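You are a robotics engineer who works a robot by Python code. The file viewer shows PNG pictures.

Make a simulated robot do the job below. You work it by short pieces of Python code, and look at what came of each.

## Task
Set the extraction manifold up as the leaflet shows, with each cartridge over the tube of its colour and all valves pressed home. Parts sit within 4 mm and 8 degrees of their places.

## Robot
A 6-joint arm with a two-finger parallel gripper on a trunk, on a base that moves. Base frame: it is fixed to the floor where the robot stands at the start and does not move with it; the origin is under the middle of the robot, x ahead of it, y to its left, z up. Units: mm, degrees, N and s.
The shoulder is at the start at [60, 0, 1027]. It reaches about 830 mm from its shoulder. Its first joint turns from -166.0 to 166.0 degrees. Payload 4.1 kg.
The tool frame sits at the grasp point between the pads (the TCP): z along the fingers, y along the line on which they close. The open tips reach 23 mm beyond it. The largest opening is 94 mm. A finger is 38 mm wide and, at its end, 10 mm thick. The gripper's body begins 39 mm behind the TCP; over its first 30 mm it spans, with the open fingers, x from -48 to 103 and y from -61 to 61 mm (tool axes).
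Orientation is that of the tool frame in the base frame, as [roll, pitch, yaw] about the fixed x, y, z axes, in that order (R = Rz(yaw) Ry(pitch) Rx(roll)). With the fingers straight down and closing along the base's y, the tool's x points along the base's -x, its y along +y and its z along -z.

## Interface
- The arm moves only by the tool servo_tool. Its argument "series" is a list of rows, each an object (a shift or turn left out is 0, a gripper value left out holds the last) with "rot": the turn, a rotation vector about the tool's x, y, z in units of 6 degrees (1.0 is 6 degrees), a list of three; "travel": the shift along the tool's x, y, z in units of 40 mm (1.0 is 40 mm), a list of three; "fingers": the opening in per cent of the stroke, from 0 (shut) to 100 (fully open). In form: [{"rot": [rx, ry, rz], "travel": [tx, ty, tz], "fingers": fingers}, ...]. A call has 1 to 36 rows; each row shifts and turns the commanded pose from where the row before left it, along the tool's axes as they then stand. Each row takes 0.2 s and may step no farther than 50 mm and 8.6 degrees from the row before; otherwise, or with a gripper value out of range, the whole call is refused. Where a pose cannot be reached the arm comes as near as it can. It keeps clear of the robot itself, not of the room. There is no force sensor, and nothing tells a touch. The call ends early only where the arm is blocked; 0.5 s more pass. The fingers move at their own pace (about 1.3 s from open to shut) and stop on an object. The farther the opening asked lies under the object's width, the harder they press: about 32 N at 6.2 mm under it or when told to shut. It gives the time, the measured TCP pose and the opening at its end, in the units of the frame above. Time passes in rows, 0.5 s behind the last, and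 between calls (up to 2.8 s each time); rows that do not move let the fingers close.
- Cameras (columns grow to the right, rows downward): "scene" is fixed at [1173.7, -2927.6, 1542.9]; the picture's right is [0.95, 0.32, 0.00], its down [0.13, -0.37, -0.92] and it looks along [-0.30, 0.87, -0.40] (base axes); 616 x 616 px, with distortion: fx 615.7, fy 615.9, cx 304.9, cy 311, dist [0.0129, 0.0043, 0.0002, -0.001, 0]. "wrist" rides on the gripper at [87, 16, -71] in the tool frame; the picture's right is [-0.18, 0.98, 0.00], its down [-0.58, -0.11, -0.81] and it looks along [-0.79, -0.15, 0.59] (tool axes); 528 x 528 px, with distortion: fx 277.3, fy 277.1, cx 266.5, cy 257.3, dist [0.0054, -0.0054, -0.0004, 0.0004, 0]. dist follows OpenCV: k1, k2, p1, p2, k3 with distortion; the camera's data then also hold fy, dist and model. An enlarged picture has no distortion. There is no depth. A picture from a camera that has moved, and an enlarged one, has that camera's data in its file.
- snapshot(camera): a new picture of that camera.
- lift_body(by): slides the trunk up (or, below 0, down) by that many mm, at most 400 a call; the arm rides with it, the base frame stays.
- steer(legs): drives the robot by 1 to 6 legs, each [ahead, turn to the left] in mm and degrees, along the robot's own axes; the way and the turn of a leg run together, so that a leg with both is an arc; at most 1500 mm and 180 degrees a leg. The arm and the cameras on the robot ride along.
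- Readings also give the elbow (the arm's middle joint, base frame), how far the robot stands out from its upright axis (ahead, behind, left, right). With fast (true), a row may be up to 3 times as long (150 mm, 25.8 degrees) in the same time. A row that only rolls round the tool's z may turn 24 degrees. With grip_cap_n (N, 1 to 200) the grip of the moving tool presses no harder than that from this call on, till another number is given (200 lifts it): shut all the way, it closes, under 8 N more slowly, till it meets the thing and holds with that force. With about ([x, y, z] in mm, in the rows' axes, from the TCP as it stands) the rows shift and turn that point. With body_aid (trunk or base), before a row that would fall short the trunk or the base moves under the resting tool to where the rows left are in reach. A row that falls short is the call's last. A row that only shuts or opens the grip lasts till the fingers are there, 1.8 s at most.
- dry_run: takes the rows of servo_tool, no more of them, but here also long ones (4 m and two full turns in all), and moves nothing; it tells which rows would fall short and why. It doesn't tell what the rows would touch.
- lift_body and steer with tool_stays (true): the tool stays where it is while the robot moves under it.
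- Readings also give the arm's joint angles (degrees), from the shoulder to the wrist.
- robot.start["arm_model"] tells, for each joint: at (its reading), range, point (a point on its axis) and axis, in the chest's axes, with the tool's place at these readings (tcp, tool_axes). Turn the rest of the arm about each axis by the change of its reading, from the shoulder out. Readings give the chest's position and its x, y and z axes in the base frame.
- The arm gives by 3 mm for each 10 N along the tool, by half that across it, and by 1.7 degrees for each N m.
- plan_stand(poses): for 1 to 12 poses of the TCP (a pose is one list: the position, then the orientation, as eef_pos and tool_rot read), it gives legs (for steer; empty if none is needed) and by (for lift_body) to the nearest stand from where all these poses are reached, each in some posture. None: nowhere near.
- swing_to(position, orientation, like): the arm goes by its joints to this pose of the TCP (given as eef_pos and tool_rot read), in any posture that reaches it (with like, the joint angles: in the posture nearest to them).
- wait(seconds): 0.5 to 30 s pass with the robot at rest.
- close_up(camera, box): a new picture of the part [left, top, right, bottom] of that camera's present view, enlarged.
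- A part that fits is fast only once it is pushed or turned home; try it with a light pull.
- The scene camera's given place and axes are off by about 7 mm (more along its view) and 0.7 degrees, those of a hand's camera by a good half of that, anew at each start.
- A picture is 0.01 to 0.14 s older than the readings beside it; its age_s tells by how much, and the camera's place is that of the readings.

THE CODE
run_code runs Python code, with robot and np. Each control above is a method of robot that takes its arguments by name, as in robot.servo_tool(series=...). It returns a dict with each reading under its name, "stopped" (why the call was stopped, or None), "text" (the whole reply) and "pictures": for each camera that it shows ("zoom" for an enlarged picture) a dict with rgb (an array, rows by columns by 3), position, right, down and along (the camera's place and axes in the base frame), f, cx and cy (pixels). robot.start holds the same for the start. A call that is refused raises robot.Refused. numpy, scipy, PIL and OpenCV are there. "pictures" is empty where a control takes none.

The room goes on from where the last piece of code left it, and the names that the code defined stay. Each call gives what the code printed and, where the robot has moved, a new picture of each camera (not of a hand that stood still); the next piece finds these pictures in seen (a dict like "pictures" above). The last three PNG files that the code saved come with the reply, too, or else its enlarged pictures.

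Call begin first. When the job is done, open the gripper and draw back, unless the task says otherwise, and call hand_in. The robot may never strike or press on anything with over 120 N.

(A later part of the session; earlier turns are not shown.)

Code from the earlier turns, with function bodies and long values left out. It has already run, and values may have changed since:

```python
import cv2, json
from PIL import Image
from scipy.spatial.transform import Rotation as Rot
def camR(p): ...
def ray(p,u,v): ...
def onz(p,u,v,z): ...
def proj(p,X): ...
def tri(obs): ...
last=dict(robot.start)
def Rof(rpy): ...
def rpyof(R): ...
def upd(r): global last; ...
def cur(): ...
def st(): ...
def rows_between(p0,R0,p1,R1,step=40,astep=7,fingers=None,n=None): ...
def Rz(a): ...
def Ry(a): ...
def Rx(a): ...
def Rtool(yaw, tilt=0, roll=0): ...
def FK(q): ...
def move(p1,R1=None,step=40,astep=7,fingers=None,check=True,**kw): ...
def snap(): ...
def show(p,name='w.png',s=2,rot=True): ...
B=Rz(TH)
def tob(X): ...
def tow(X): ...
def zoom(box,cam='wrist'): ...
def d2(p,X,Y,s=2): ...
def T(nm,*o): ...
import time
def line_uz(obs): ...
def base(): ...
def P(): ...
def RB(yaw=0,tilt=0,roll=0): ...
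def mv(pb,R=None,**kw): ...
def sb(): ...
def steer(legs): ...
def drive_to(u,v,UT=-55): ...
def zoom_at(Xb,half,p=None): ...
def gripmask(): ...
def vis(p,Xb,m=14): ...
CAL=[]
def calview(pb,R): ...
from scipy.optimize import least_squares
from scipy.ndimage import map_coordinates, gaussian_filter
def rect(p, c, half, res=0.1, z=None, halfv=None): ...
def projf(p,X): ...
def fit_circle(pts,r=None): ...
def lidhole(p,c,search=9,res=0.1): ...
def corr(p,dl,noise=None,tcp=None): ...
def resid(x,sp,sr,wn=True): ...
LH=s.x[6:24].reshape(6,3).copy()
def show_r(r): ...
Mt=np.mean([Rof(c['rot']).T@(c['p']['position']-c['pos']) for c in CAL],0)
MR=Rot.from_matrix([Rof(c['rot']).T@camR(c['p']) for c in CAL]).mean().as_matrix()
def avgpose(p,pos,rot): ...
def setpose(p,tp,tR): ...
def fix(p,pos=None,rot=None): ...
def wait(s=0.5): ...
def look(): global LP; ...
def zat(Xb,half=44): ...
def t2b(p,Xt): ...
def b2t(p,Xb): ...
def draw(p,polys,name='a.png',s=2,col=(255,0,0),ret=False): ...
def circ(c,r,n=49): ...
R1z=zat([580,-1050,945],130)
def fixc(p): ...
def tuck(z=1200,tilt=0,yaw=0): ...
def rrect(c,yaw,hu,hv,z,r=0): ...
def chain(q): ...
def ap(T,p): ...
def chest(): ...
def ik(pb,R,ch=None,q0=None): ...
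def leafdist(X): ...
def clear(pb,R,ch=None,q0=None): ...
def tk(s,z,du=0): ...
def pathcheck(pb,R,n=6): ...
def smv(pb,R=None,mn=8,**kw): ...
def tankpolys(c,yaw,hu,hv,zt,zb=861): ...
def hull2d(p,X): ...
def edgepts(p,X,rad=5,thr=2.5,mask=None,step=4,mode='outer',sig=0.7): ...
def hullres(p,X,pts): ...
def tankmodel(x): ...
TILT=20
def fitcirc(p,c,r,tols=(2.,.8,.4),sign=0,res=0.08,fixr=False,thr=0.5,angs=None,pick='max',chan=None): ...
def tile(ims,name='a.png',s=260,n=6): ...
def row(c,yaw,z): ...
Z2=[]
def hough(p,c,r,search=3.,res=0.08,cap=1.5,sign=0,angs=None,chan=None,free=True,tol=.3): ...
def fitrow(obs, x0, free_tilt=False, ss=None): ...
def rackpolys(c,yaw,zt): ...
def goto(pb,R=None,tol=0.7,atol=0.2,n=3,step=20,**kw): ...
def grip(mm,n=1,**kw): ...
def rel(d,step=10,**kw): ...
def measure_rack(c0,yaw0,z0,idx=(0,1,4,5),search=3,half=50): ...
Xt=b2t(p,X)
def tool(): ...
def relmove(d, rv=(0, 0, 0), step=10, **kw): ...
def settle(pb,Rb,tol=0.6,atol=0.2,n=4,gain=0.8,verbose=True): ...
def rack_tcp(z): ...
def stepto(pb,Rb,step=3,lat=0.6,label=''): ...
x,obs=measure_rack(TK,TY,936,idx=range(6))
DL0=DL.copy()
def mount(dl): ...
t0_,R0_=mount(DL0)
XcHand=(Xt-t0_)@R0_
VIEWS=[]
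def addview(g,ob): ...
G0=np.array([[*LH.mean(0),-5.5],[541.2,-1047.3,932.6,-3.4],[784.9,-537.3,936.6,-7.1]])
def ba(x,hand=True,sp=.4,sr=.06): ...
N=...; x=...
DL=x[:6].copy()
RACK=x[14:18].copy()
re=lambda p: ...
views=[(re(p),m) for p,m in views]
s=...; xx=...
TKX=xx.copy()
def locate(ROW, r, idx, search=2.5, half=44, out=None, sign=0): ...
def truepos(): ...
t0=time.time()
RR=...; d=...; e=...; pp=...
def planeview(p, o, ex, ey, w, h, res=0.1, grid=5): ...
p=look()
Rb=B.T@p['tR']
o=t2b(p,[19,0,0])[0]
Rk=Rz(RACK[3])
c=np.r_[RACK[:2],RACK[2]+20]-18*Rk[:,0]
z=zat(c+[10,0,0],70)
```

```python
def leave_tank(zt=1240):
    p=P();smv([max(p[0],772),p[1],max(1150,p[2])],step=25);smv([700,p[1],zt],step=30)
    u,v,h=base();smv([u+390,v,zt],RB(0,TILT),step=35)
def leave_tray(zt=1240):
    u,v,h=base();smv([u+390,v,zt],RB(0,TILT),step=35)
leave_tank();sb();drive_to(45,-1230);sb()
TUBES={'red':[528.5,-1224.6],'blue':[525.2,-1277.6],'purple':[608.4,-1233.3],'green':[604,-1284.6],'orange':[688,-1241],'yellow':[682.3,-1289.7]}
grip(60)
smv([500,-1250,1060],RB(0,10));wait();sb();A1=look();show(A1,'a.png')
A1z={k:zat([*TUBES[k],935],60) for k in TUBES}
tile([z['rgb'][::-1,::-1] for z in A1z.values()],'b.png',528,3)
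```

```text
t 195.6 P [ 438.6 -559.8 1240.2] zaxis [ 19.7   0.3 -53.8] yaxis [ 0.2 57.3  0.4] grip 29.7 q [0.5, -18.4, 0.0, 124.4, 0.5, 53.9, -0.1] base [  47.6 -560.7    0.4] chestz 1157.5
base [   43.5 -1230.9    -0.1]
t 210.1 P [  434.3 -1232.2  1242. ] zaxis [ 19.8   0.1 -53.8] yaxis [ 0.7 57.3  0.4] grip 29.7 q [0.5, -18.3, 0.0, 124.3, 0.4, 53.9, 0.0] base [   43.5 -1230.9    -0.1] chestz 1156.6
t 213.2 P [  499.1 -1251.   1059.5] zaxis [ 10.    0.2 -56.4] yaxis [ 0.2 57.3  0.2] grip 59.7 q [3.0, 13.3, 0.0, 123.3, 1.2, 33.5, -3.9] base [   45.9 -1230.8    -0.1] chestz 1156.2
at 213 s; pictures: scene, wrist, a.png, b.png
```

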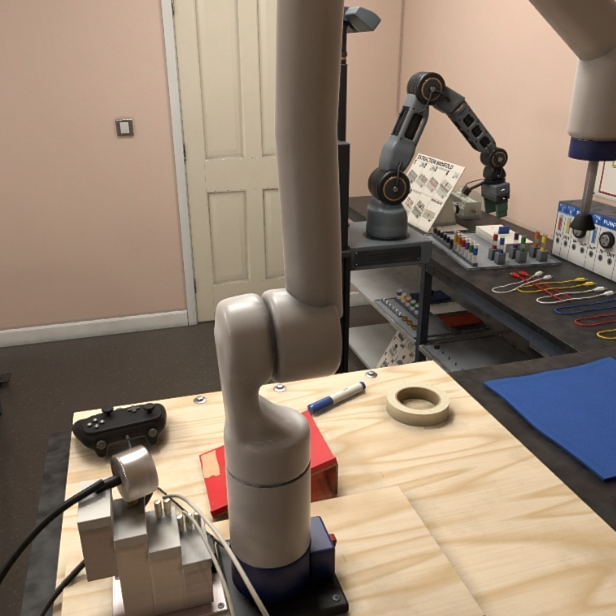

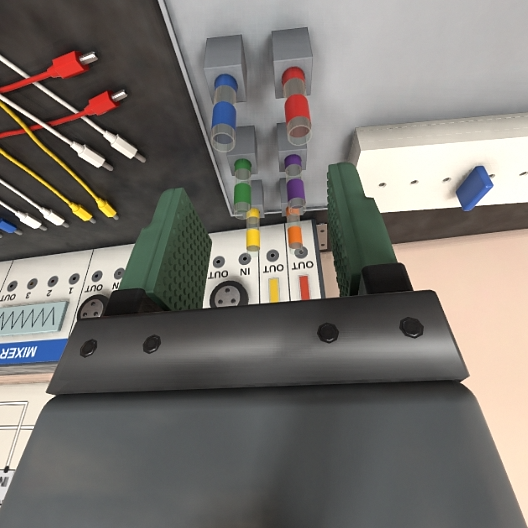

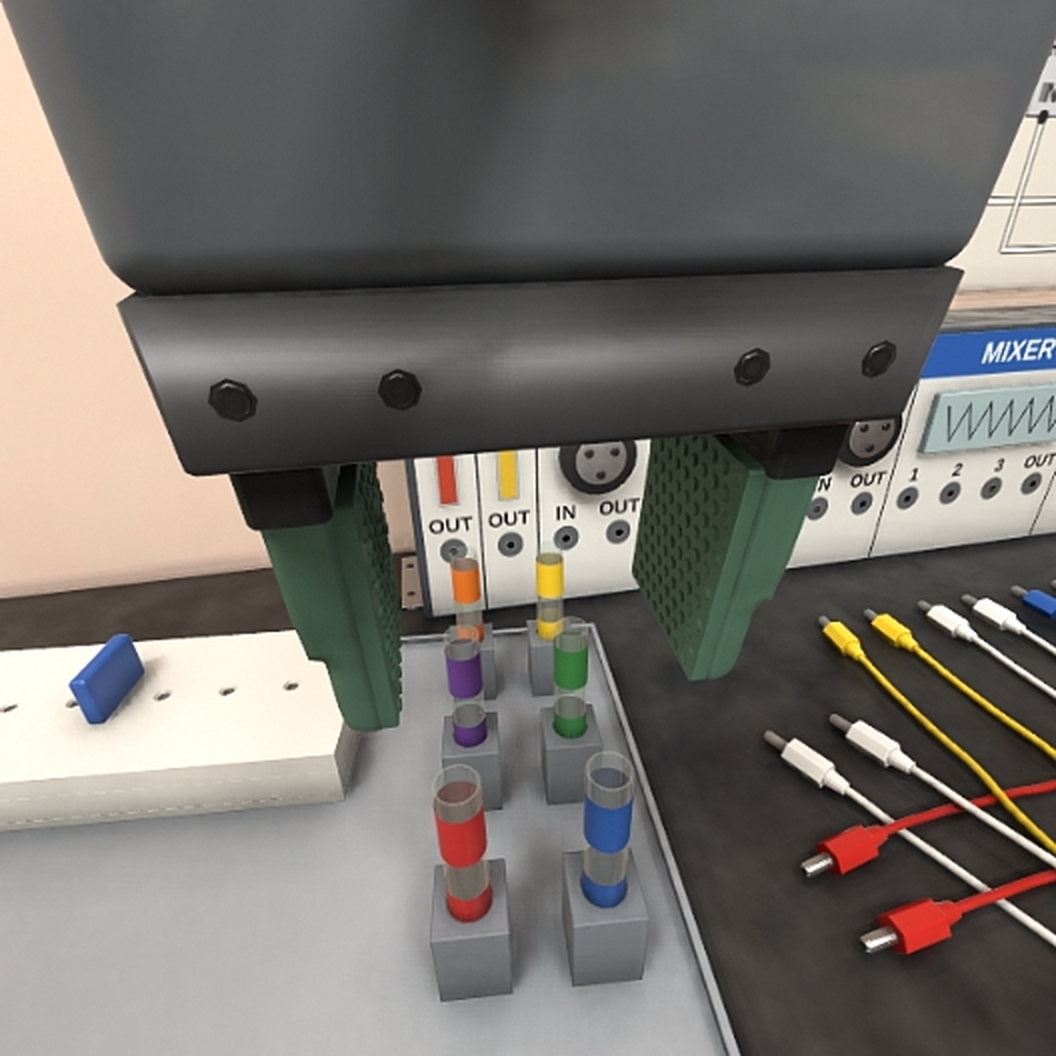

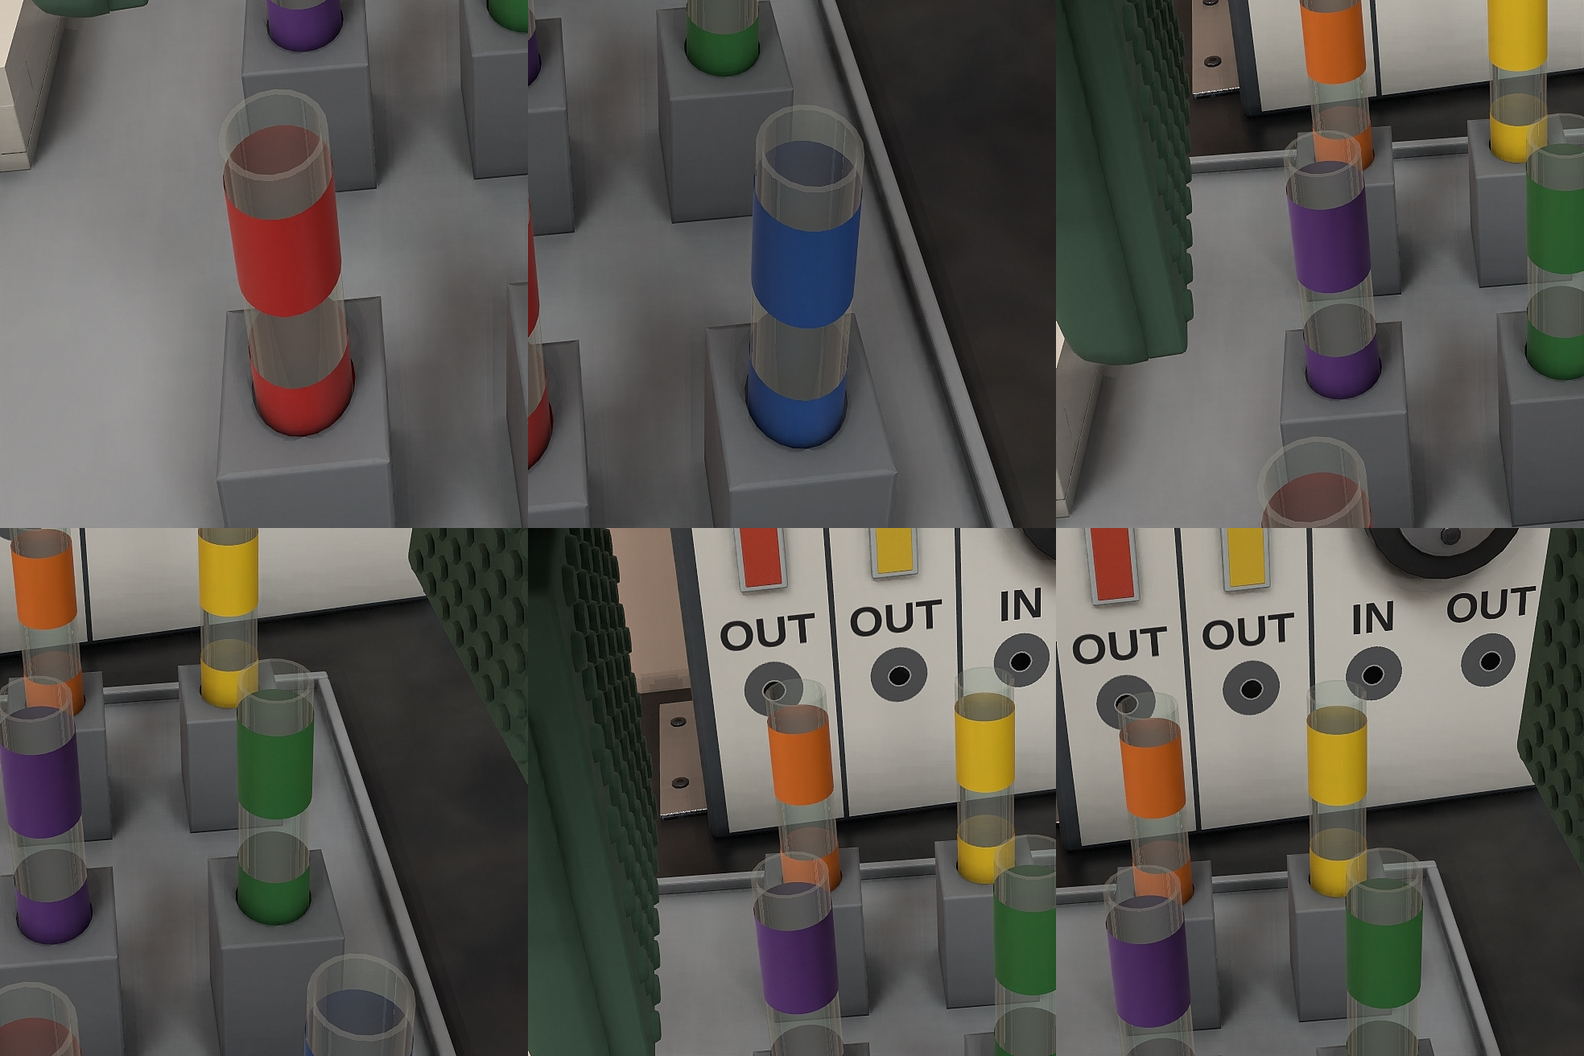

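```python
smv([590,-1215,1040],RB(-70,10));wait();sb();A2=look()
A2z={k:zat([*TUBES[k],935],60) for k in TUBES}
tile([z['rgb'][::-1,::-1] for z in A2z.values()],'b.png',400,3)
COL={'red':(190,40,35),'blue':(30,70,150),'purple':(95,40,130),'green':(40,105,45),'orange':(215,105,30),'yellow':(225,185,35)}
def colchan(name):
    c=np.array(COL[name],float);c=c/c.sum()-1/3;c/=np.linalg.norm(c)**2
    def f(rgb):
        a=rgb.astype(float);return 100*((a+2)/(a.sum(2,keepdims=True)+6)-1/3)@c
    return f
def frame(ax):
    ax=ax/np.linalg.norm(ax);e1=np.cross([0,1,0],ax);e1/=np.linalg.norm(e1);return e1,np.cross(ax,e1),ax
def cyl_sides(p,o,ax,r,s0,s1,n=12,r1=None,which=(1,-1)):
    # s runs downward from o (against ax)
    C=tob(p['position']);w=C-o;w=w-ax*(w@ax);D=np.linalg.norm(w);w/=D;t=np.cross(ax,w);out=[]
    r1=r if r1 is None else r1
    for sg in which:
        for s,rr in zip(np.linspace(s0,s1,n),np.linspace(r,r1,n)):
            ca=rr/D;nn=w*ca+sg*t*np.sqrt(1-ca*ca);out.append((o-ax*s+rr*nn,ax,nn))
    return out
def cyl_arc(p,o,ax,r,s,outw,a0=-65,a1=65,n=14):
    # arc round the side that faces the camera (0 deg); outw: 'up','down','out','in'
    C=tob(p['position']);w=C-o;w=w-ax*(w@ax);w/=np.linalg.norm(w);t=np.cross(ax,w);out=[]
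    for a in np.radians(np.linspace(a0,a1,n)):
        nn=w*np.cos(a)+t*np.sin(a);out.append((o-ax*s+r*nn,np.cross(ax,nn),{'up':ax,'down':-ax,'out':nn,'in':-nn}[outw]))
    return out
def edgefit(pics,model,x0,chan,rads=(12,5,2.5),prior=None,thr=1.0,sign=-1,fs=0.5,dbg=None):
    x=np.array(x0,float);imgs=[gaussian_filter(chan(p['rgb']),0.8) for p in pics]
    for rad in rads:
        D=[]
        for p,g in zip(pics,imgs):
            m=model(x,p);X,Tn,O=[np.array([e[k] for e in m]) for k in range(3)]
            sg=np.array([e[3] if len(e)>3 else sign for e in m])
            uv=projf(p,tow(X));t=projf(p,tow(X+.05*Tn))-uv;t/=np.linalg.norm(t,axis=1,keepdims=True)
            n=np.stack([t[:,1],-t[:,0]],1);n*=np.sign(((projf(p,tow(X+.05*O))-uv)*n).sum(1))[:,None]
            ts=np.arange(-rad,rad+.01,.25);pr=0
            for o in (-1.5,0,1.5):
                xy=uv[:,None]+o*t[:,None]+ts[None,:,None]*n[:,None];pr=pr+map_coordinates(g,[xy[...,1],xy[...,0]],order=1,mode='nearest')/3
            dg=np.gradient(pr,axis=1)*4;dg=np.where(sg[:,None]==0,abs(dg),dg*sg[:,None]);k=dg.argmax(1);val=dg.max(1)
            ok=(val>thr)&(k>0)&(k<len(ts)-1)&(uv.min(1)>3)&(uv.max(1)<524)
            D.append((ok,uv+ts[k][:,None]*n,n))
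        def f(x):
            out=[]
            for p,(ok,q,n) in zip(pics,D):
                X=np.array([e[0] for e in model(x,p)]);out.append((((projf(p,tow(X))-q)*n).sum(1))[ok])
            if prior is not None: out.append(prior(x))
            return np.concatenate(out)
        s=least_squares(f,x,loss='cauchy',f_scale=max(fs,rad/5));x=s.x
    npts=sum(d[0].sum() for d in D);ntot=sum(len(d[0]) for d in D)
    if dbg is not None:
        for p,(ok,q,n) in zip(pics,D):
            im=p['rgb'].copy();uv=projf(p,tow(np.array([e[0] for e in model(x,p)])))
            for a,o in zip(uv,ok): cv2.circle(im,tuple((a*16).astype(int).tolist()),20,(0,255,255) if o else (255,0,255),-1,cv2.LINE_AA,4)
            dbg.append(im[::-1,::-1])
    return x,float(np.median(abs(s.fun[:npts]))),npts/ntot
def axof(a,b): 
    v=np.array([np.tan(np.radians(a)),np.tan(np.radians(b)),1]);return v/np.linalg.norm(v)
def bandmodel(p,o,ax,r,s0,s1): return cyl_sides(p,o,ax,r,s0+1.5,s1-1.5)+cyl_arc(p,o,ax,r,s0,'up')+cyl_arc(p,o,ax,r,s1,'down')
dbg=[];TF={}
for k in TUBES:
    m=lambda x,p:bandmodel(p,x[:3],axof(x[3],x[4]),x[5],0,x[6])
    x,e,fr=edgefit([A1z[k],A2z[k]],m,[*TUBES[k],956,0,0,8.1,24],colchan(k),rads=(30,20,10,5,2.5),prior=lambda x:np.array([x[3]*.1,x[4]*.1,(x[5]-8.1)*2,(x[6]-24)*.1]),thr=3,dbg=dbg)
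    print(k,np.round(x,2).tolist(),round(e,2),round(fr,2));TF[k]=x
tile(dbg,'a.png',330,4)
```

```text
t 216.1 P [  591.  -1213.6  1039. ] zaxis [  3.3  -9.4 -56.4] yaxis [53.7 19.9 -0.2] grip 59.7 q [-5.6, 32.2, 0.0, 97.9, -13.1, 48.4, 83.7] base [   45.9 -1230.8    -0.1] chestz 1156.2
red [526.79, -1228.18, 957.12, 0.6, 0.78, 8.12, 22.65] 0.22 0.81
blue [521.91, -1278.39, 957.18, 1.42, -0.47, 8.08, 22.53] 0.24 0.74
purple [606.58, -1236.38, 957.37, -0.25, 1.31, 8.18, 22.83] 0.3 0.83
green [601.31, -1286.21, 957.36, 0.22, 1.7, 8.17, 22.59] 0.28 0.81
code48:19: RuntimeWarning: invalid value encountered in sqrt
  ca=rr/D;nn=w*ca+sg*t*np.sqrt(1-ca*ca);out.append((o-ax*s+rr*nn,ax,nn))
orange [686.28, -1244.5, 957.67, -0.63, 0.56, 8.35, 22.26] 0.4 0.95
yellow [671.68, -1292.68, 963.45, -0.83, 0.33, 7.82, 21.85] 0.14 0.55
at 216 s; pictures: scene, wrist, b.png, a.png
```

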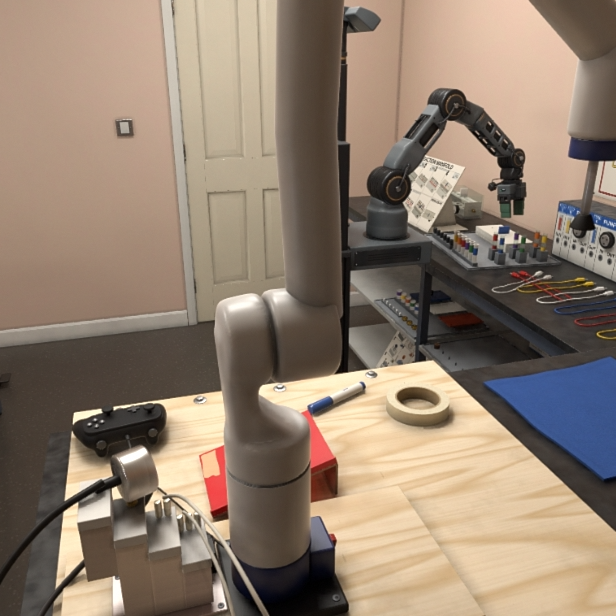

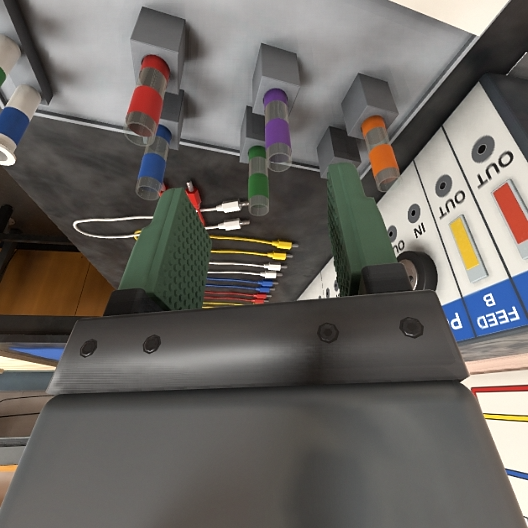

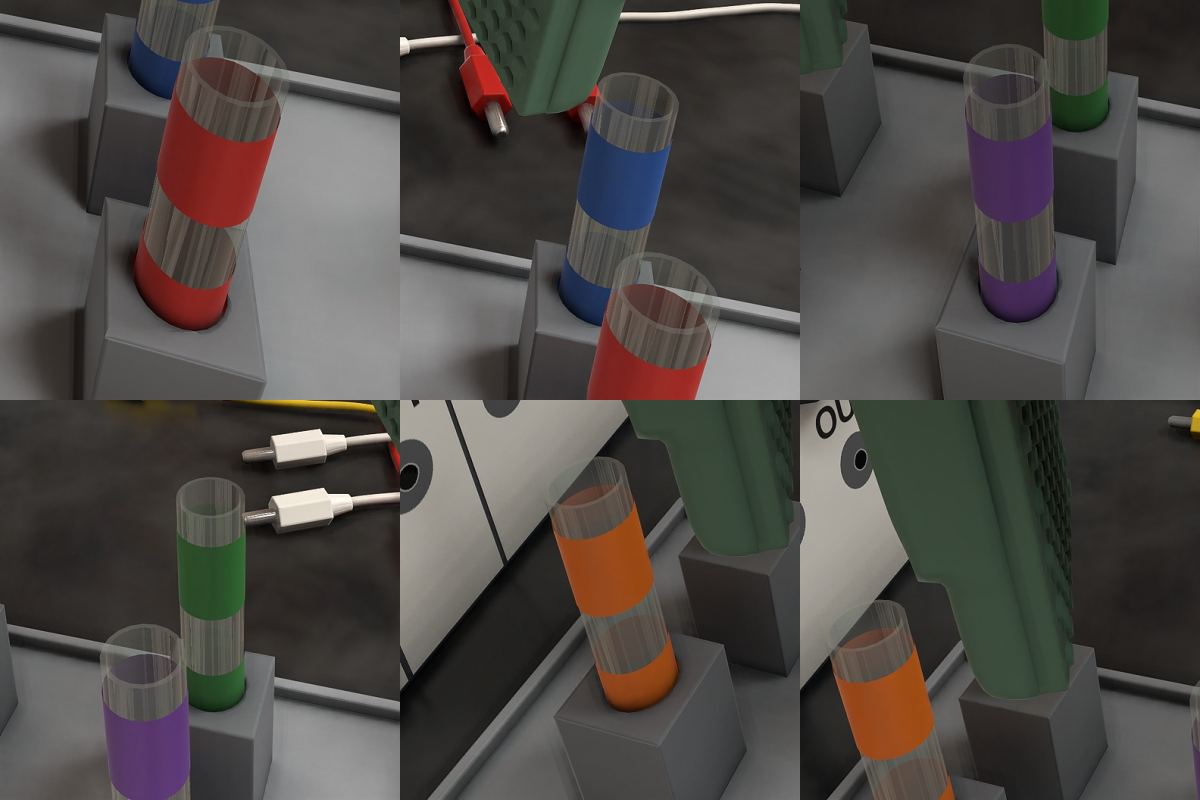

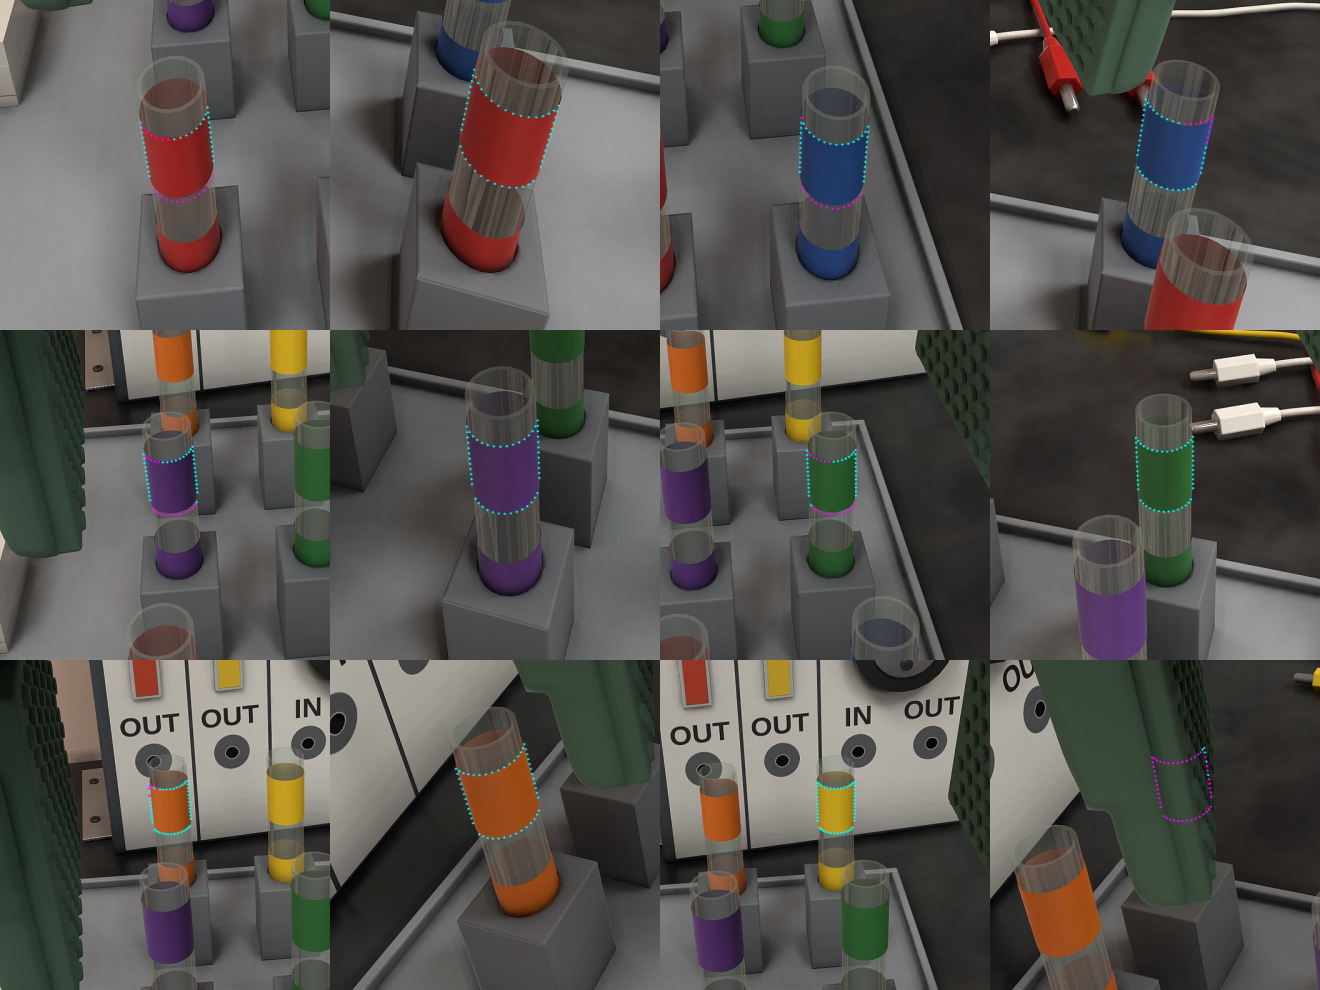

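```python
def colchan(name):
    c=np.array(COL[name],float);c=c-c.mean();c/=np.linalg.norm(c)**2
    return lambda rgb:100*(rgb.astype(float)@c)
for k in TUBES:
    if k!='yellow': TUBES[k]=list(TF[k][:2])
TUBES['yellow']=[681,-1294]
def fit_tube_stand(k,dbg=None):
    z=zat([*TUBES[k],945],50)
    m=lambda x,p:bandmodel(p,x[:3],axof(x[3],x[4]),x[5],0,x[6])
    x,e,fr=edgefit([z],m,[*TUBES[k],957.3,0,0,8.1,22],colchan(k),rads=(30,15,6,3),prior=lambda x:np.array([x[3]*1,x[4]*.1,(x[5]-8.1)*10,(x[6]-22)*3,(x[2]-957.3)*5]),thr=2,dbg=dbg)
    print(k,np.round(x,2).tolist(),round(e,2),round(fr,2));assert fr>0.6;TUBES[k]=list(x[:2]);return x
def tmove(pb,step=10):
    p,R=tool();return relmove(np.array(pb)-p,step=step)
def approach_tube(k,dz=6,du=-3,opening=32):
    dbg=[]
    smv([TUBES[k][0]-12,TUBES[k][1],1060],RB(0,TILT));grip(opening)
    smv([TUBES[k][0]-8,TUBES[k][1],1012],RB(0,TILT),step=20);look();x=fit_tube_stand(k,dbg)
    G=np.array([x[0]+du,x[1],965.3+dz])
    p,R=tool();relmove(G+[0,0,28]-p);relmove([0,0,-28],step=7);look()
    x=fit_tube_stand(k,dbg);yt=b2t(LP,x[:3])[0];print('band top in tool',yt,'P',tob(LP['tp'])-G)
    if abs(yt[1])>0.6: relmove(B.T@LP['tR']@[0,yt[1],0])
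    look();dbg.append(LP['rgb'][::-1,::-1]);tile(dbg,'a.png',528,3)
smv([540,-1228,1070],RB(0,TILT))
approach_tube('red');sb()
```

```text
red [528.31, -1227.56, 957.32, 0.08, -0.04, 8.18, 22.08] 0.18 1.0
red [527.16, -1228.29, 957.28, -0.12, 0.08, 8.09, 21.9] 0.13 0.96
band top in tool [ 2.6  0.5 12.9] P [-0.2 -1.2 -1. ]
t 223.4 P [  524.7 -1228.2   970.6] zaxis [ 20.1  -0.1 -53.7] yaxis [ 0.2 57.3 -0. ] grip 31.5 q [-0.5, 26.7, 0.0, 126.1, -1.3, 6.9, 1.9] base [   45.8 -1230.8    -0.1] chestz 1156.2
at 223 s; pictures: scene, wrist, a.png
```

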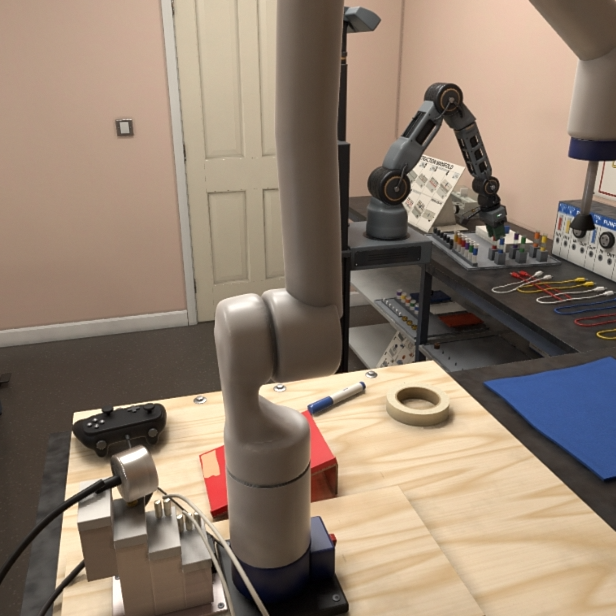

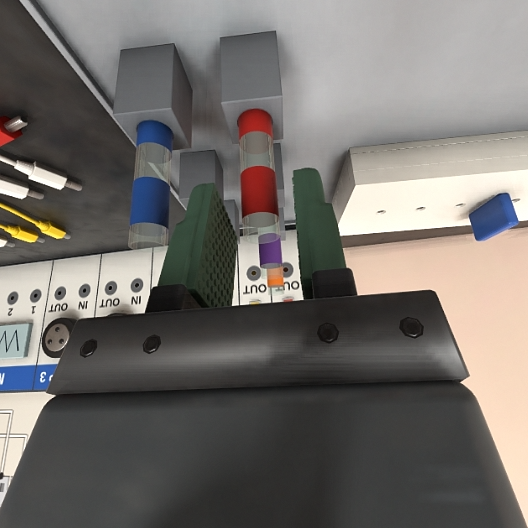

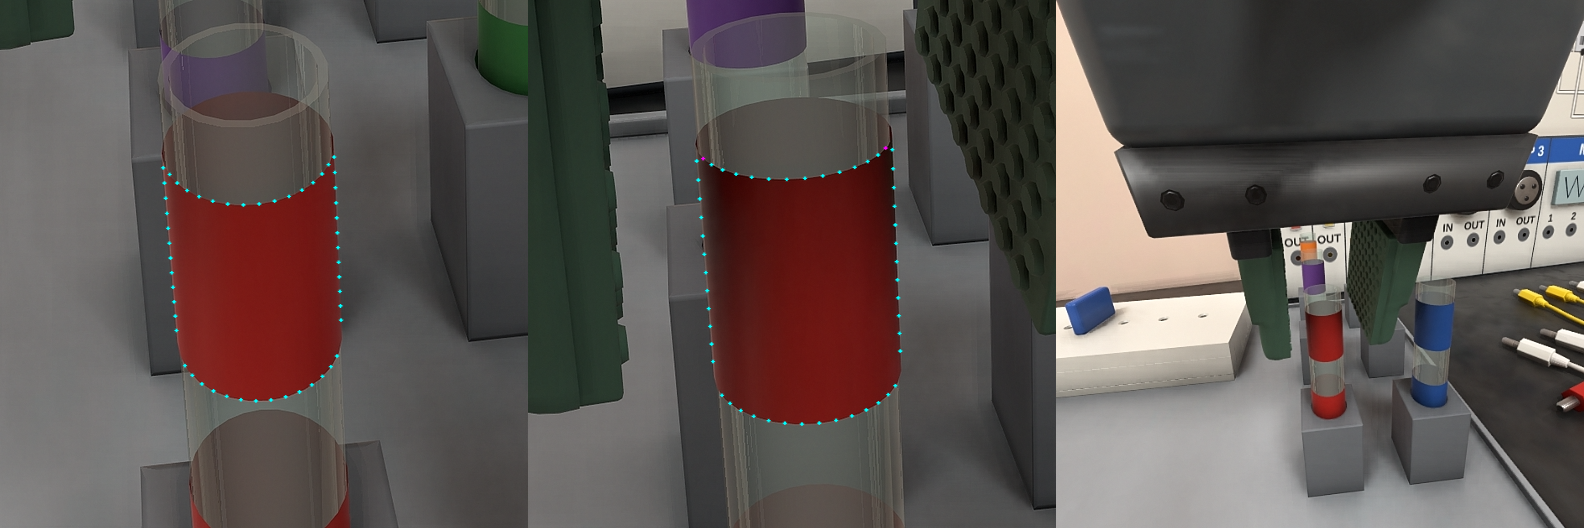

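```python
print(grip(0,3,grip_cap_n=15))
relmove([0,0,15],step=3);relmove([0,0,45],step=8);relmove([0,0,70],step=15);sb()
p=look();Rb=B.T@p['tR']
o=t2b(p,[2.6,0,12.9])[0]
z=zat(o-[0,0,38],125)
im=planeview(z,o-[0,0,40],[0,-1,0],[0,0,-1],50,120,0.1)
Image.fromarray(im).save('a.png');show(z,'b.png')
```

```text
15.3
t 229.8 P [  525.6 -1226.6  1101.4] zaxis [ 20.2  -0.1 -53.6] yaxis [ 0.2 57.3 -0. ] grip 15.3 q [-0.7, 8.4, 0.0, 122.6, -0.5, 28.6, 1.2] base [   45.9 -1230.8    -0.1] chestz 1156.2
at 230 s; pictures: scene, wrist, a.png, b.png
```

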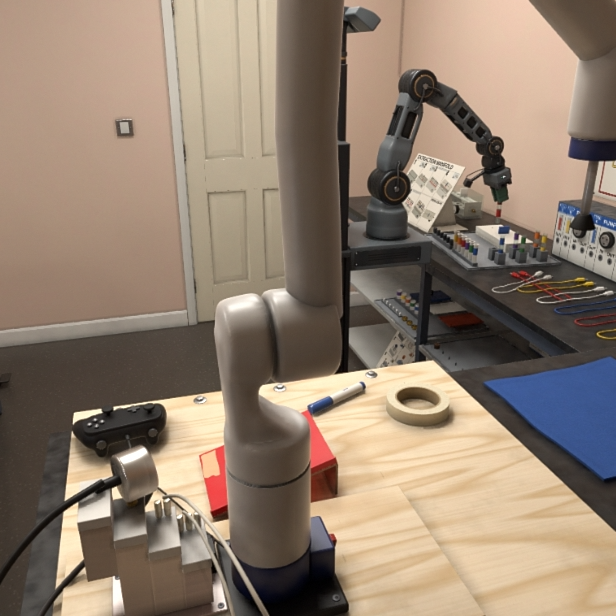

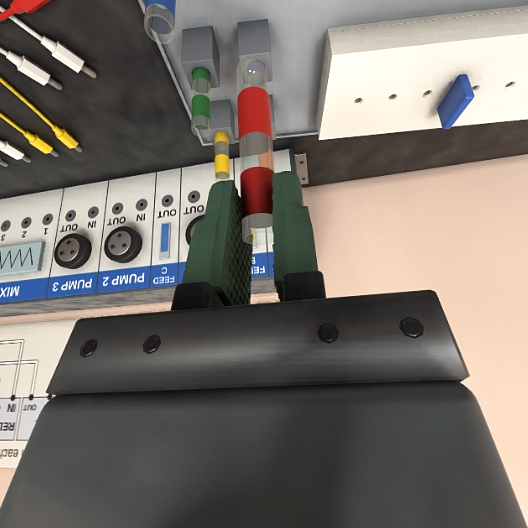

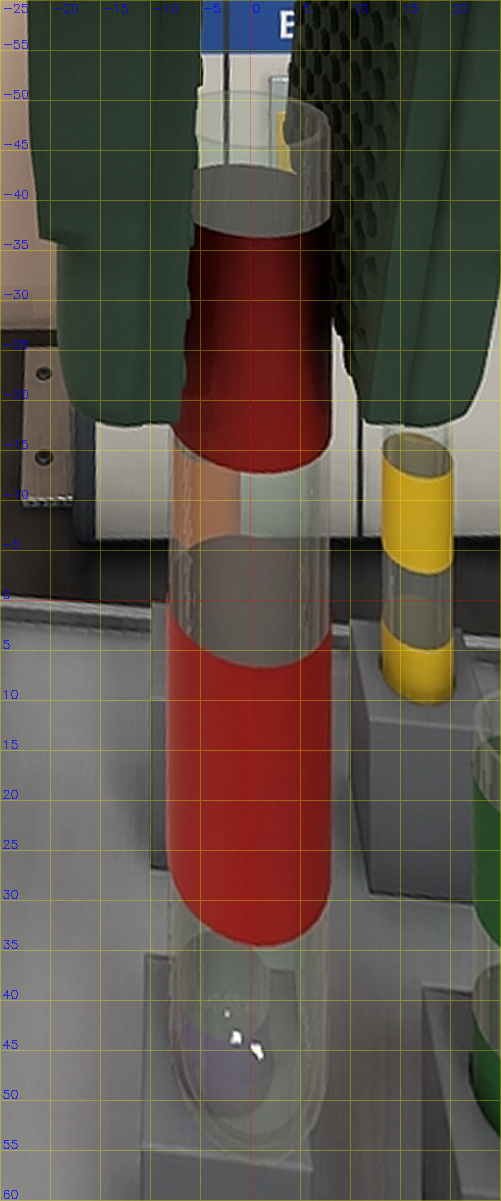

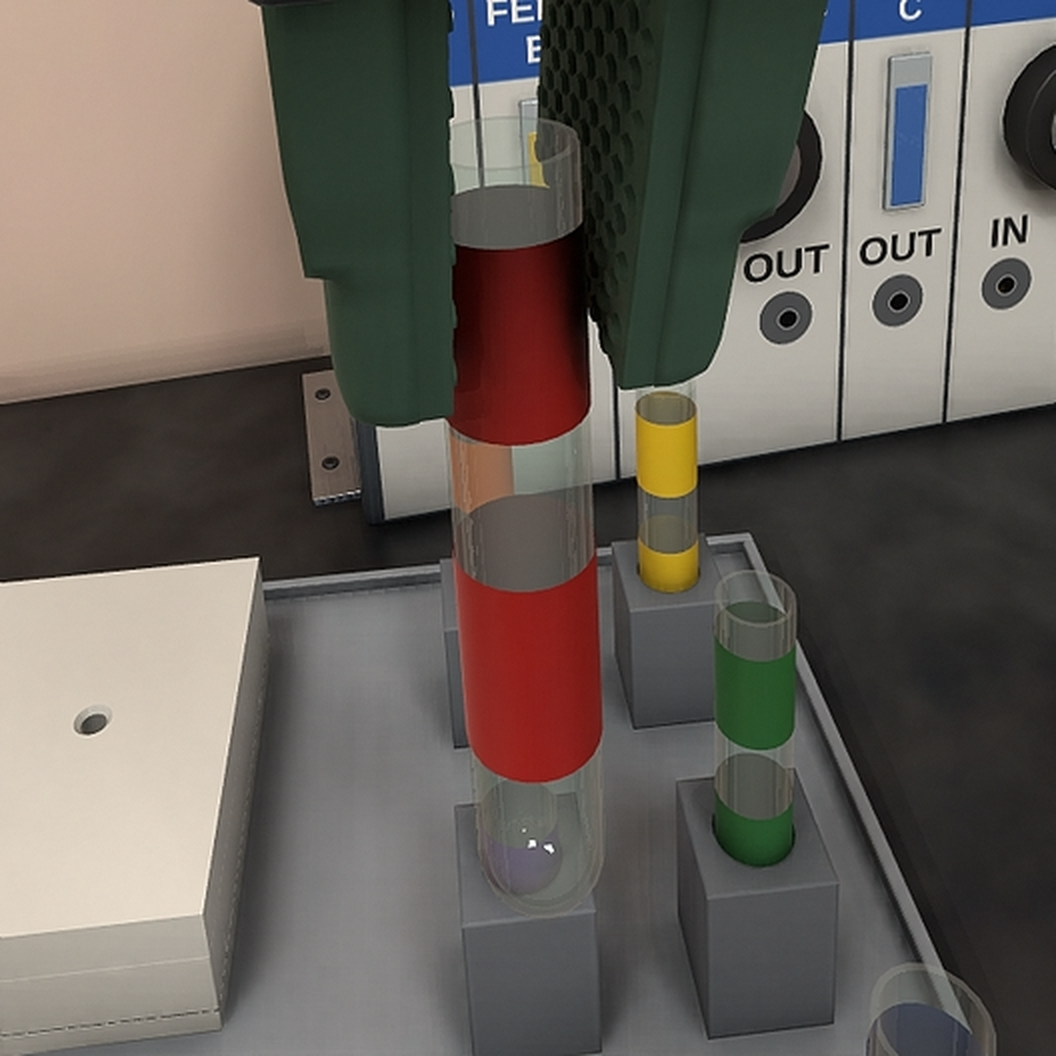

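```python
def held_tube(k,o_t,geo=None,dbg=None):
    p=look();o=t2b(p,o_t)[0];ax0=B.T@p['tR']@np.array([-np.sin(np.radians(TILT)),0,-np.cos(np.radians(TILT))])
    a0=np.degrees(np.arctan(ax0[:2]/ax0[2]))
    z1=zat(o-ax0*12,50);z2=zat(o-ax0*53,50)
    def m(x,p):
        ax=axof(x[3],x[4]);g=geo if geo is not None else x[5:9]
        if p is z1: return cyl_sides(p,x[:3],ax,g[0],3,g[1]-1,which=(1,))+cyl_arc(p,x[:3],ax,g[0],0,'up',-40,50)+cyl_arc(p,x[:3],ax,g[0],g[1],'down',-55,65)
        return bandmodel(p,x[:3],ax,g[0],g[2],g[3])
    x0=[*o,*a0]+([8.1,22,40,66] if geo is None else [])
    pr=(lambda x:np.r_[(x[:3]-o)*8,(x[5]-8.1)*5,(x[6]-22)*5]) if geo is None else (lambda x:(x[:3]-o)*.3)
    x,e,fr=edgefit([z1,z2],m,x0,colchan(k),rads=(25,12,5,3),prior=pr,thr=1.5,dbg=dbg)
    ot=b2t(p,x[:3])[0];axt=(B.T@p['tR']).T@axof(x[3],x[4])
    print('held',k,np.round(x,2).tolist(),round(e,2),round(fr,2),'tool',np.round(ot,2).tolist(),np.round(np.degrees([np.arctan2(-axt[0],-axt[2]),np.arcsin(axt[1])]),2).tolist())
    return ot,axt,x
dbg=[];ot,axt,x=held_tube('red',[2.6,0,12.9],dbg=dbg);GEO=x[5:9].copy()
ot,axt,x=held_tube('red',[2.6,0,12.9],[8.1,22,40,66],dbg=dbg);tile(dbg,'a.png',400,4)
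```

```text
held red [528.0, -1226.66, 1088.34, -0.17, -0.1, 8.11, 21.92, 39.91, 65.87] 0.19 0.88 tool [2.47, 0.19, 12.59] [20.3, -0.09]
held red [528.28, -1226.71, 1088.21, -0.11, -0.11] 0.25 0.89 tool [2.25, 0.14, 12.81] [20.36, -0.1]
at 230 s; pictures: a.png
```

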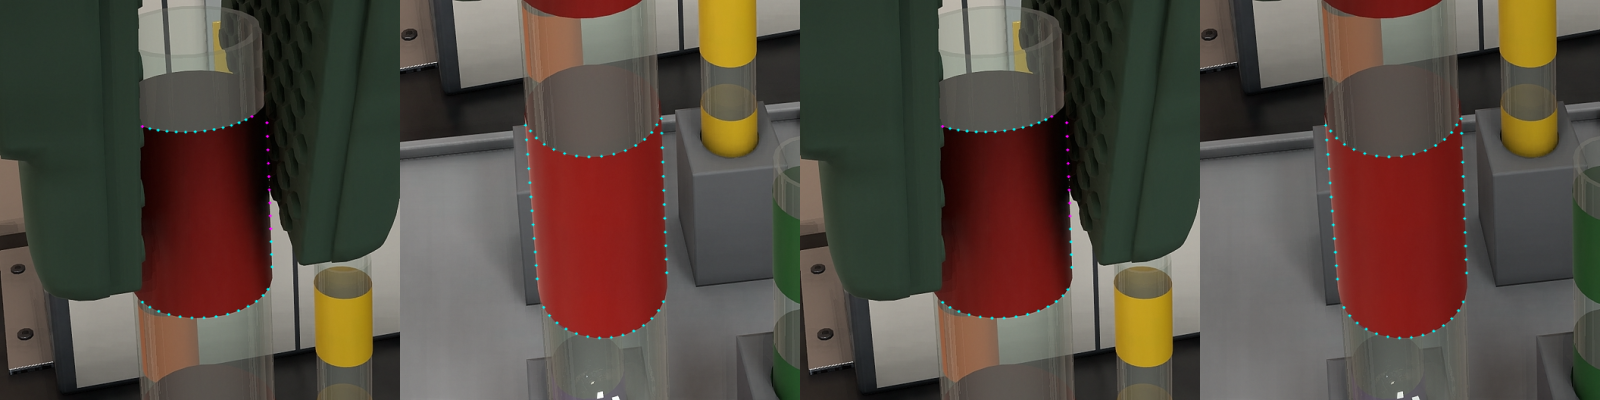

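```python
GEO=[8.1,22,40,66]
def part_R(axt,yaw,up=(0,0,1)):
    R0=B.T@RB(yaw,TILT);a=R0@axt;up=np.array(up,float)/np.linalg.norm(up);c=np.cross(a,up)
    return Rot.from_rotvec(c).as_matrix()@R0
def to_tank(v=-490):
    leave_tray(1275);drive_to(50,v)
def over_tank(pb,Rb):
    smv([690,pb[1],1275],B@Rb,step=35);smv([max(pb[0],778)-25,pb[1],1190],step=30);smv([max(pb[0],778),pb[1],1130],step=25);smv(pb,B@Rb,step=20)
def fixrot(Rb,atol=0.3,n=4):
    for k in range(n):
        p,R=tool();rv=Rot.from_matrix(Rb@R.T).as_rotvec(degrees=True)
        if np.linalg.norm(rv[:2])<atol and abs(rv[2])<1: break
        relmove([0,0,0],rv*0.7)
    return rv
def remeasure_rack(idx):
    global RACK
    obs=[]
    for i in idx:
        h=row(RACK[:2],RACK[3],RACK[2])[i];z=zat(h,50);c,R,e,im,sc=hough(z,h,10.5,4)
        if R is not None and abs(R-10.5)<.25 and sc>.45: obs.append((z,i,c))
        else: print('  hole',i,'rejected',R,sc)
    x,e,X=fitrow(obs,RACK);print('  rack seen',np.round(x,2).tolist(),round(e,2),[o[1] for o in obs]);return x
to_tank();i=1
Rb=part_R(axt,RACK[3]);H=row(RACK[:2],RACK[3],RACK[2])[i]
over_tank(np.r_[H[:2],1046]-Rb@ot,Rb);print(fixrot(Rb));sb()
ot,axt,x=held_tube('red',ot,GEO)
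x=remeasure_rack([0,2,3,4])
H=row(x[:2],x[3],x[2])[i];o=t2b(LP,ot)[0];ax=B.T@LP['tR']@axt;print('tip - hole',o-ax*90-H)
draw(LP,[circ(H,10.5),circ(o-ax*82,8)],'a.png')
```

```text
base [  52.5 -498.7    0.3]
[-0.2  0.2 -0.1]
t 253.4 P [ 790.8 -477.7 1058.3] zaxis [ 19.8  -3.  -53.7] yaxis [ 7.3 56.8 -0.5] grip 15.3 q [-2.4, 58.8, 0.0, 48.3, -4.9, 52.9, 12.2] base [  52.  -498.9    0.3] chestz 1157.7
held red [793.29, -477.54, 1045.06, -0.02, 0.42] 0.24 0.9 tool [2.3, 0.14, 12.72] [20.33, -0.02]
  rack seen [785.66, -536.67, 935.59, -7.41] 0.07 [0, 2, 3, 4]
tip - hole [-0.1 -1.  19.5]
at 253 s; pictures: scene, wrist, a.png
```

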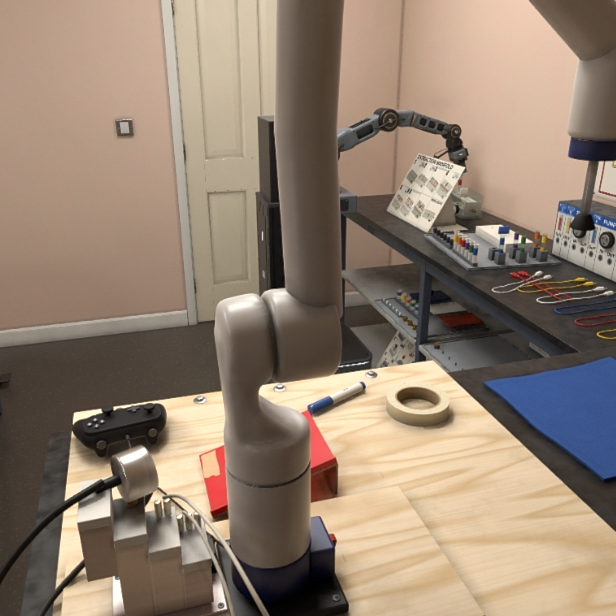

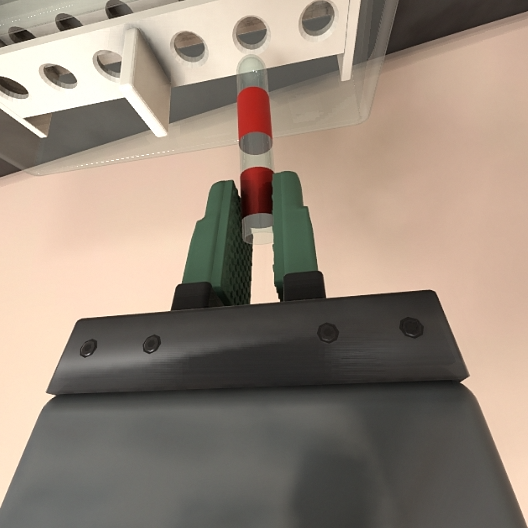

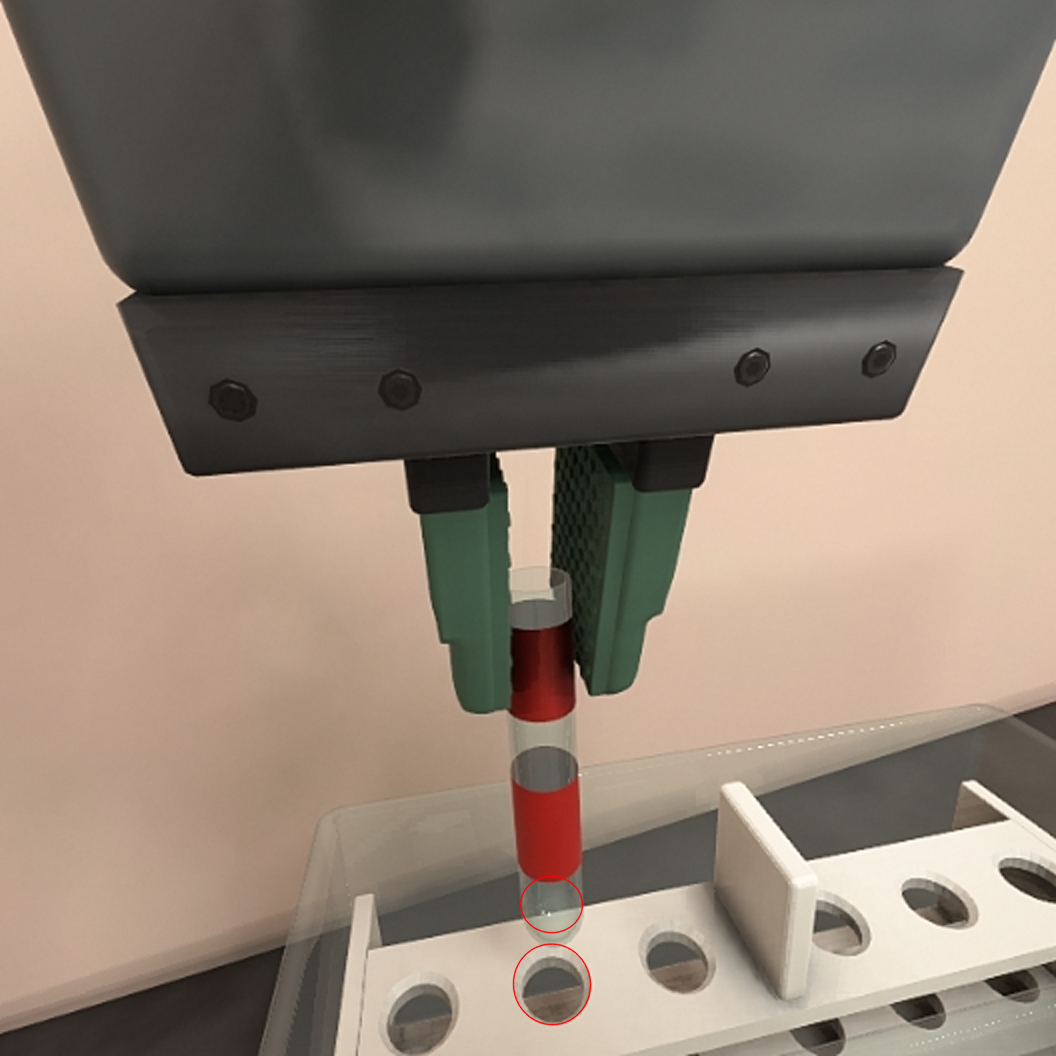

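```python
def part_state(ot,axt):
    p,R=tool();return p+R@ot,R@axt
def lower_tube(H,zs,step=4):
    for zz in zs:
        o,ax=part_state(ot,axt);m=o-ax*(o[2]-925)/ax[2]
        d=np.r_[(H[:2]-m[:2])*0.5,zz-o[2]];relmove(d,step=step)
        o,ax=part_state(ot,axt);m=o-ax*(o[2]-925)/ax[2];print(zz,'lat',np.round(m[:2]-H[:2],2).tolist(),'dz',round(o[2]-zz,2),'grip',last['grip_width'])
        if o[2]-zz>2.2: print('CONTACT');return False
    return True
def feel_down(n=6,d=1.5,thr=2.0):
    z0=tool()[0][2];cmd=0
    for k in range(n):
        relmove([0,0,-d],step=d/2);cmd-=d;z=tool()[0][2];lag=z-z0-cmd;print('  cmd',cmd,'lag',round(lag,2),'o z',round(t2b(LP,ot)[0][2],1))
        if lag>thr: return lag
    return None
H=(H+row(RACK[:2],RACK[3],RACK[2])[i])/2
if lower_tube(H,[1030,1010,990,972]):
    lag=feel_down(8)
sb();print(clear(P(),cur()[1]))
ot2,axt2,x=held_tube('red',ot,GEO);show(LP,'a.png')
z=zoom([435,180,495,230],'scene');show(z,'c.png',2,False)
```

```text
1030 lat [-1.19, 0.15] dz -0.2 grip 15.3
1010 lat [-0.21, -0.94] dz 0.57 grip 15.3
990 lat [-0.13, 0.55] dz -0.76 grip 15.3
972 lat [-0.25, 0.77] dz 0.27 grip 15.3
  cmd -1.5 lag 0.42 o z 971.2
  cmd -3.0 lag 0.22 o z 969.5
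  cmd -4.5 lag -0.41 o z 967.4
  cmd -6.0 lag 0.08 o z 966.3
  cmd -7.5 lag 1.06 o z 965.8
  cmd -9.0 lag 2.54 o z 965.8
t 262.6 P [ 789.7 -476.6  978.9] zaxis [ 19.9  -2.9 -53.7] yaxis [ 7.2 56.8 -0.5] grip 15.3 q [-2.5, 64.9, 0.0, 50.8, -5.7, 44.2, 13.4] base [  51.6 -498.9    0.3] chestz 1157.8
{'q': array([-3., 65.,  0., 51., -6., 44., 13.]), 'err': np.float64(0.0), 'fore': 26, 'hand': 66, 'cam': 79}
held red [792.55, -476.63, 965.63, -0.01, 0.51] 0.05 0.53 tool [2.07, 0.05, 13.01] [20.48, 0.01]
at 263 s; pictures: scene, wrist, a.png, c.png
```

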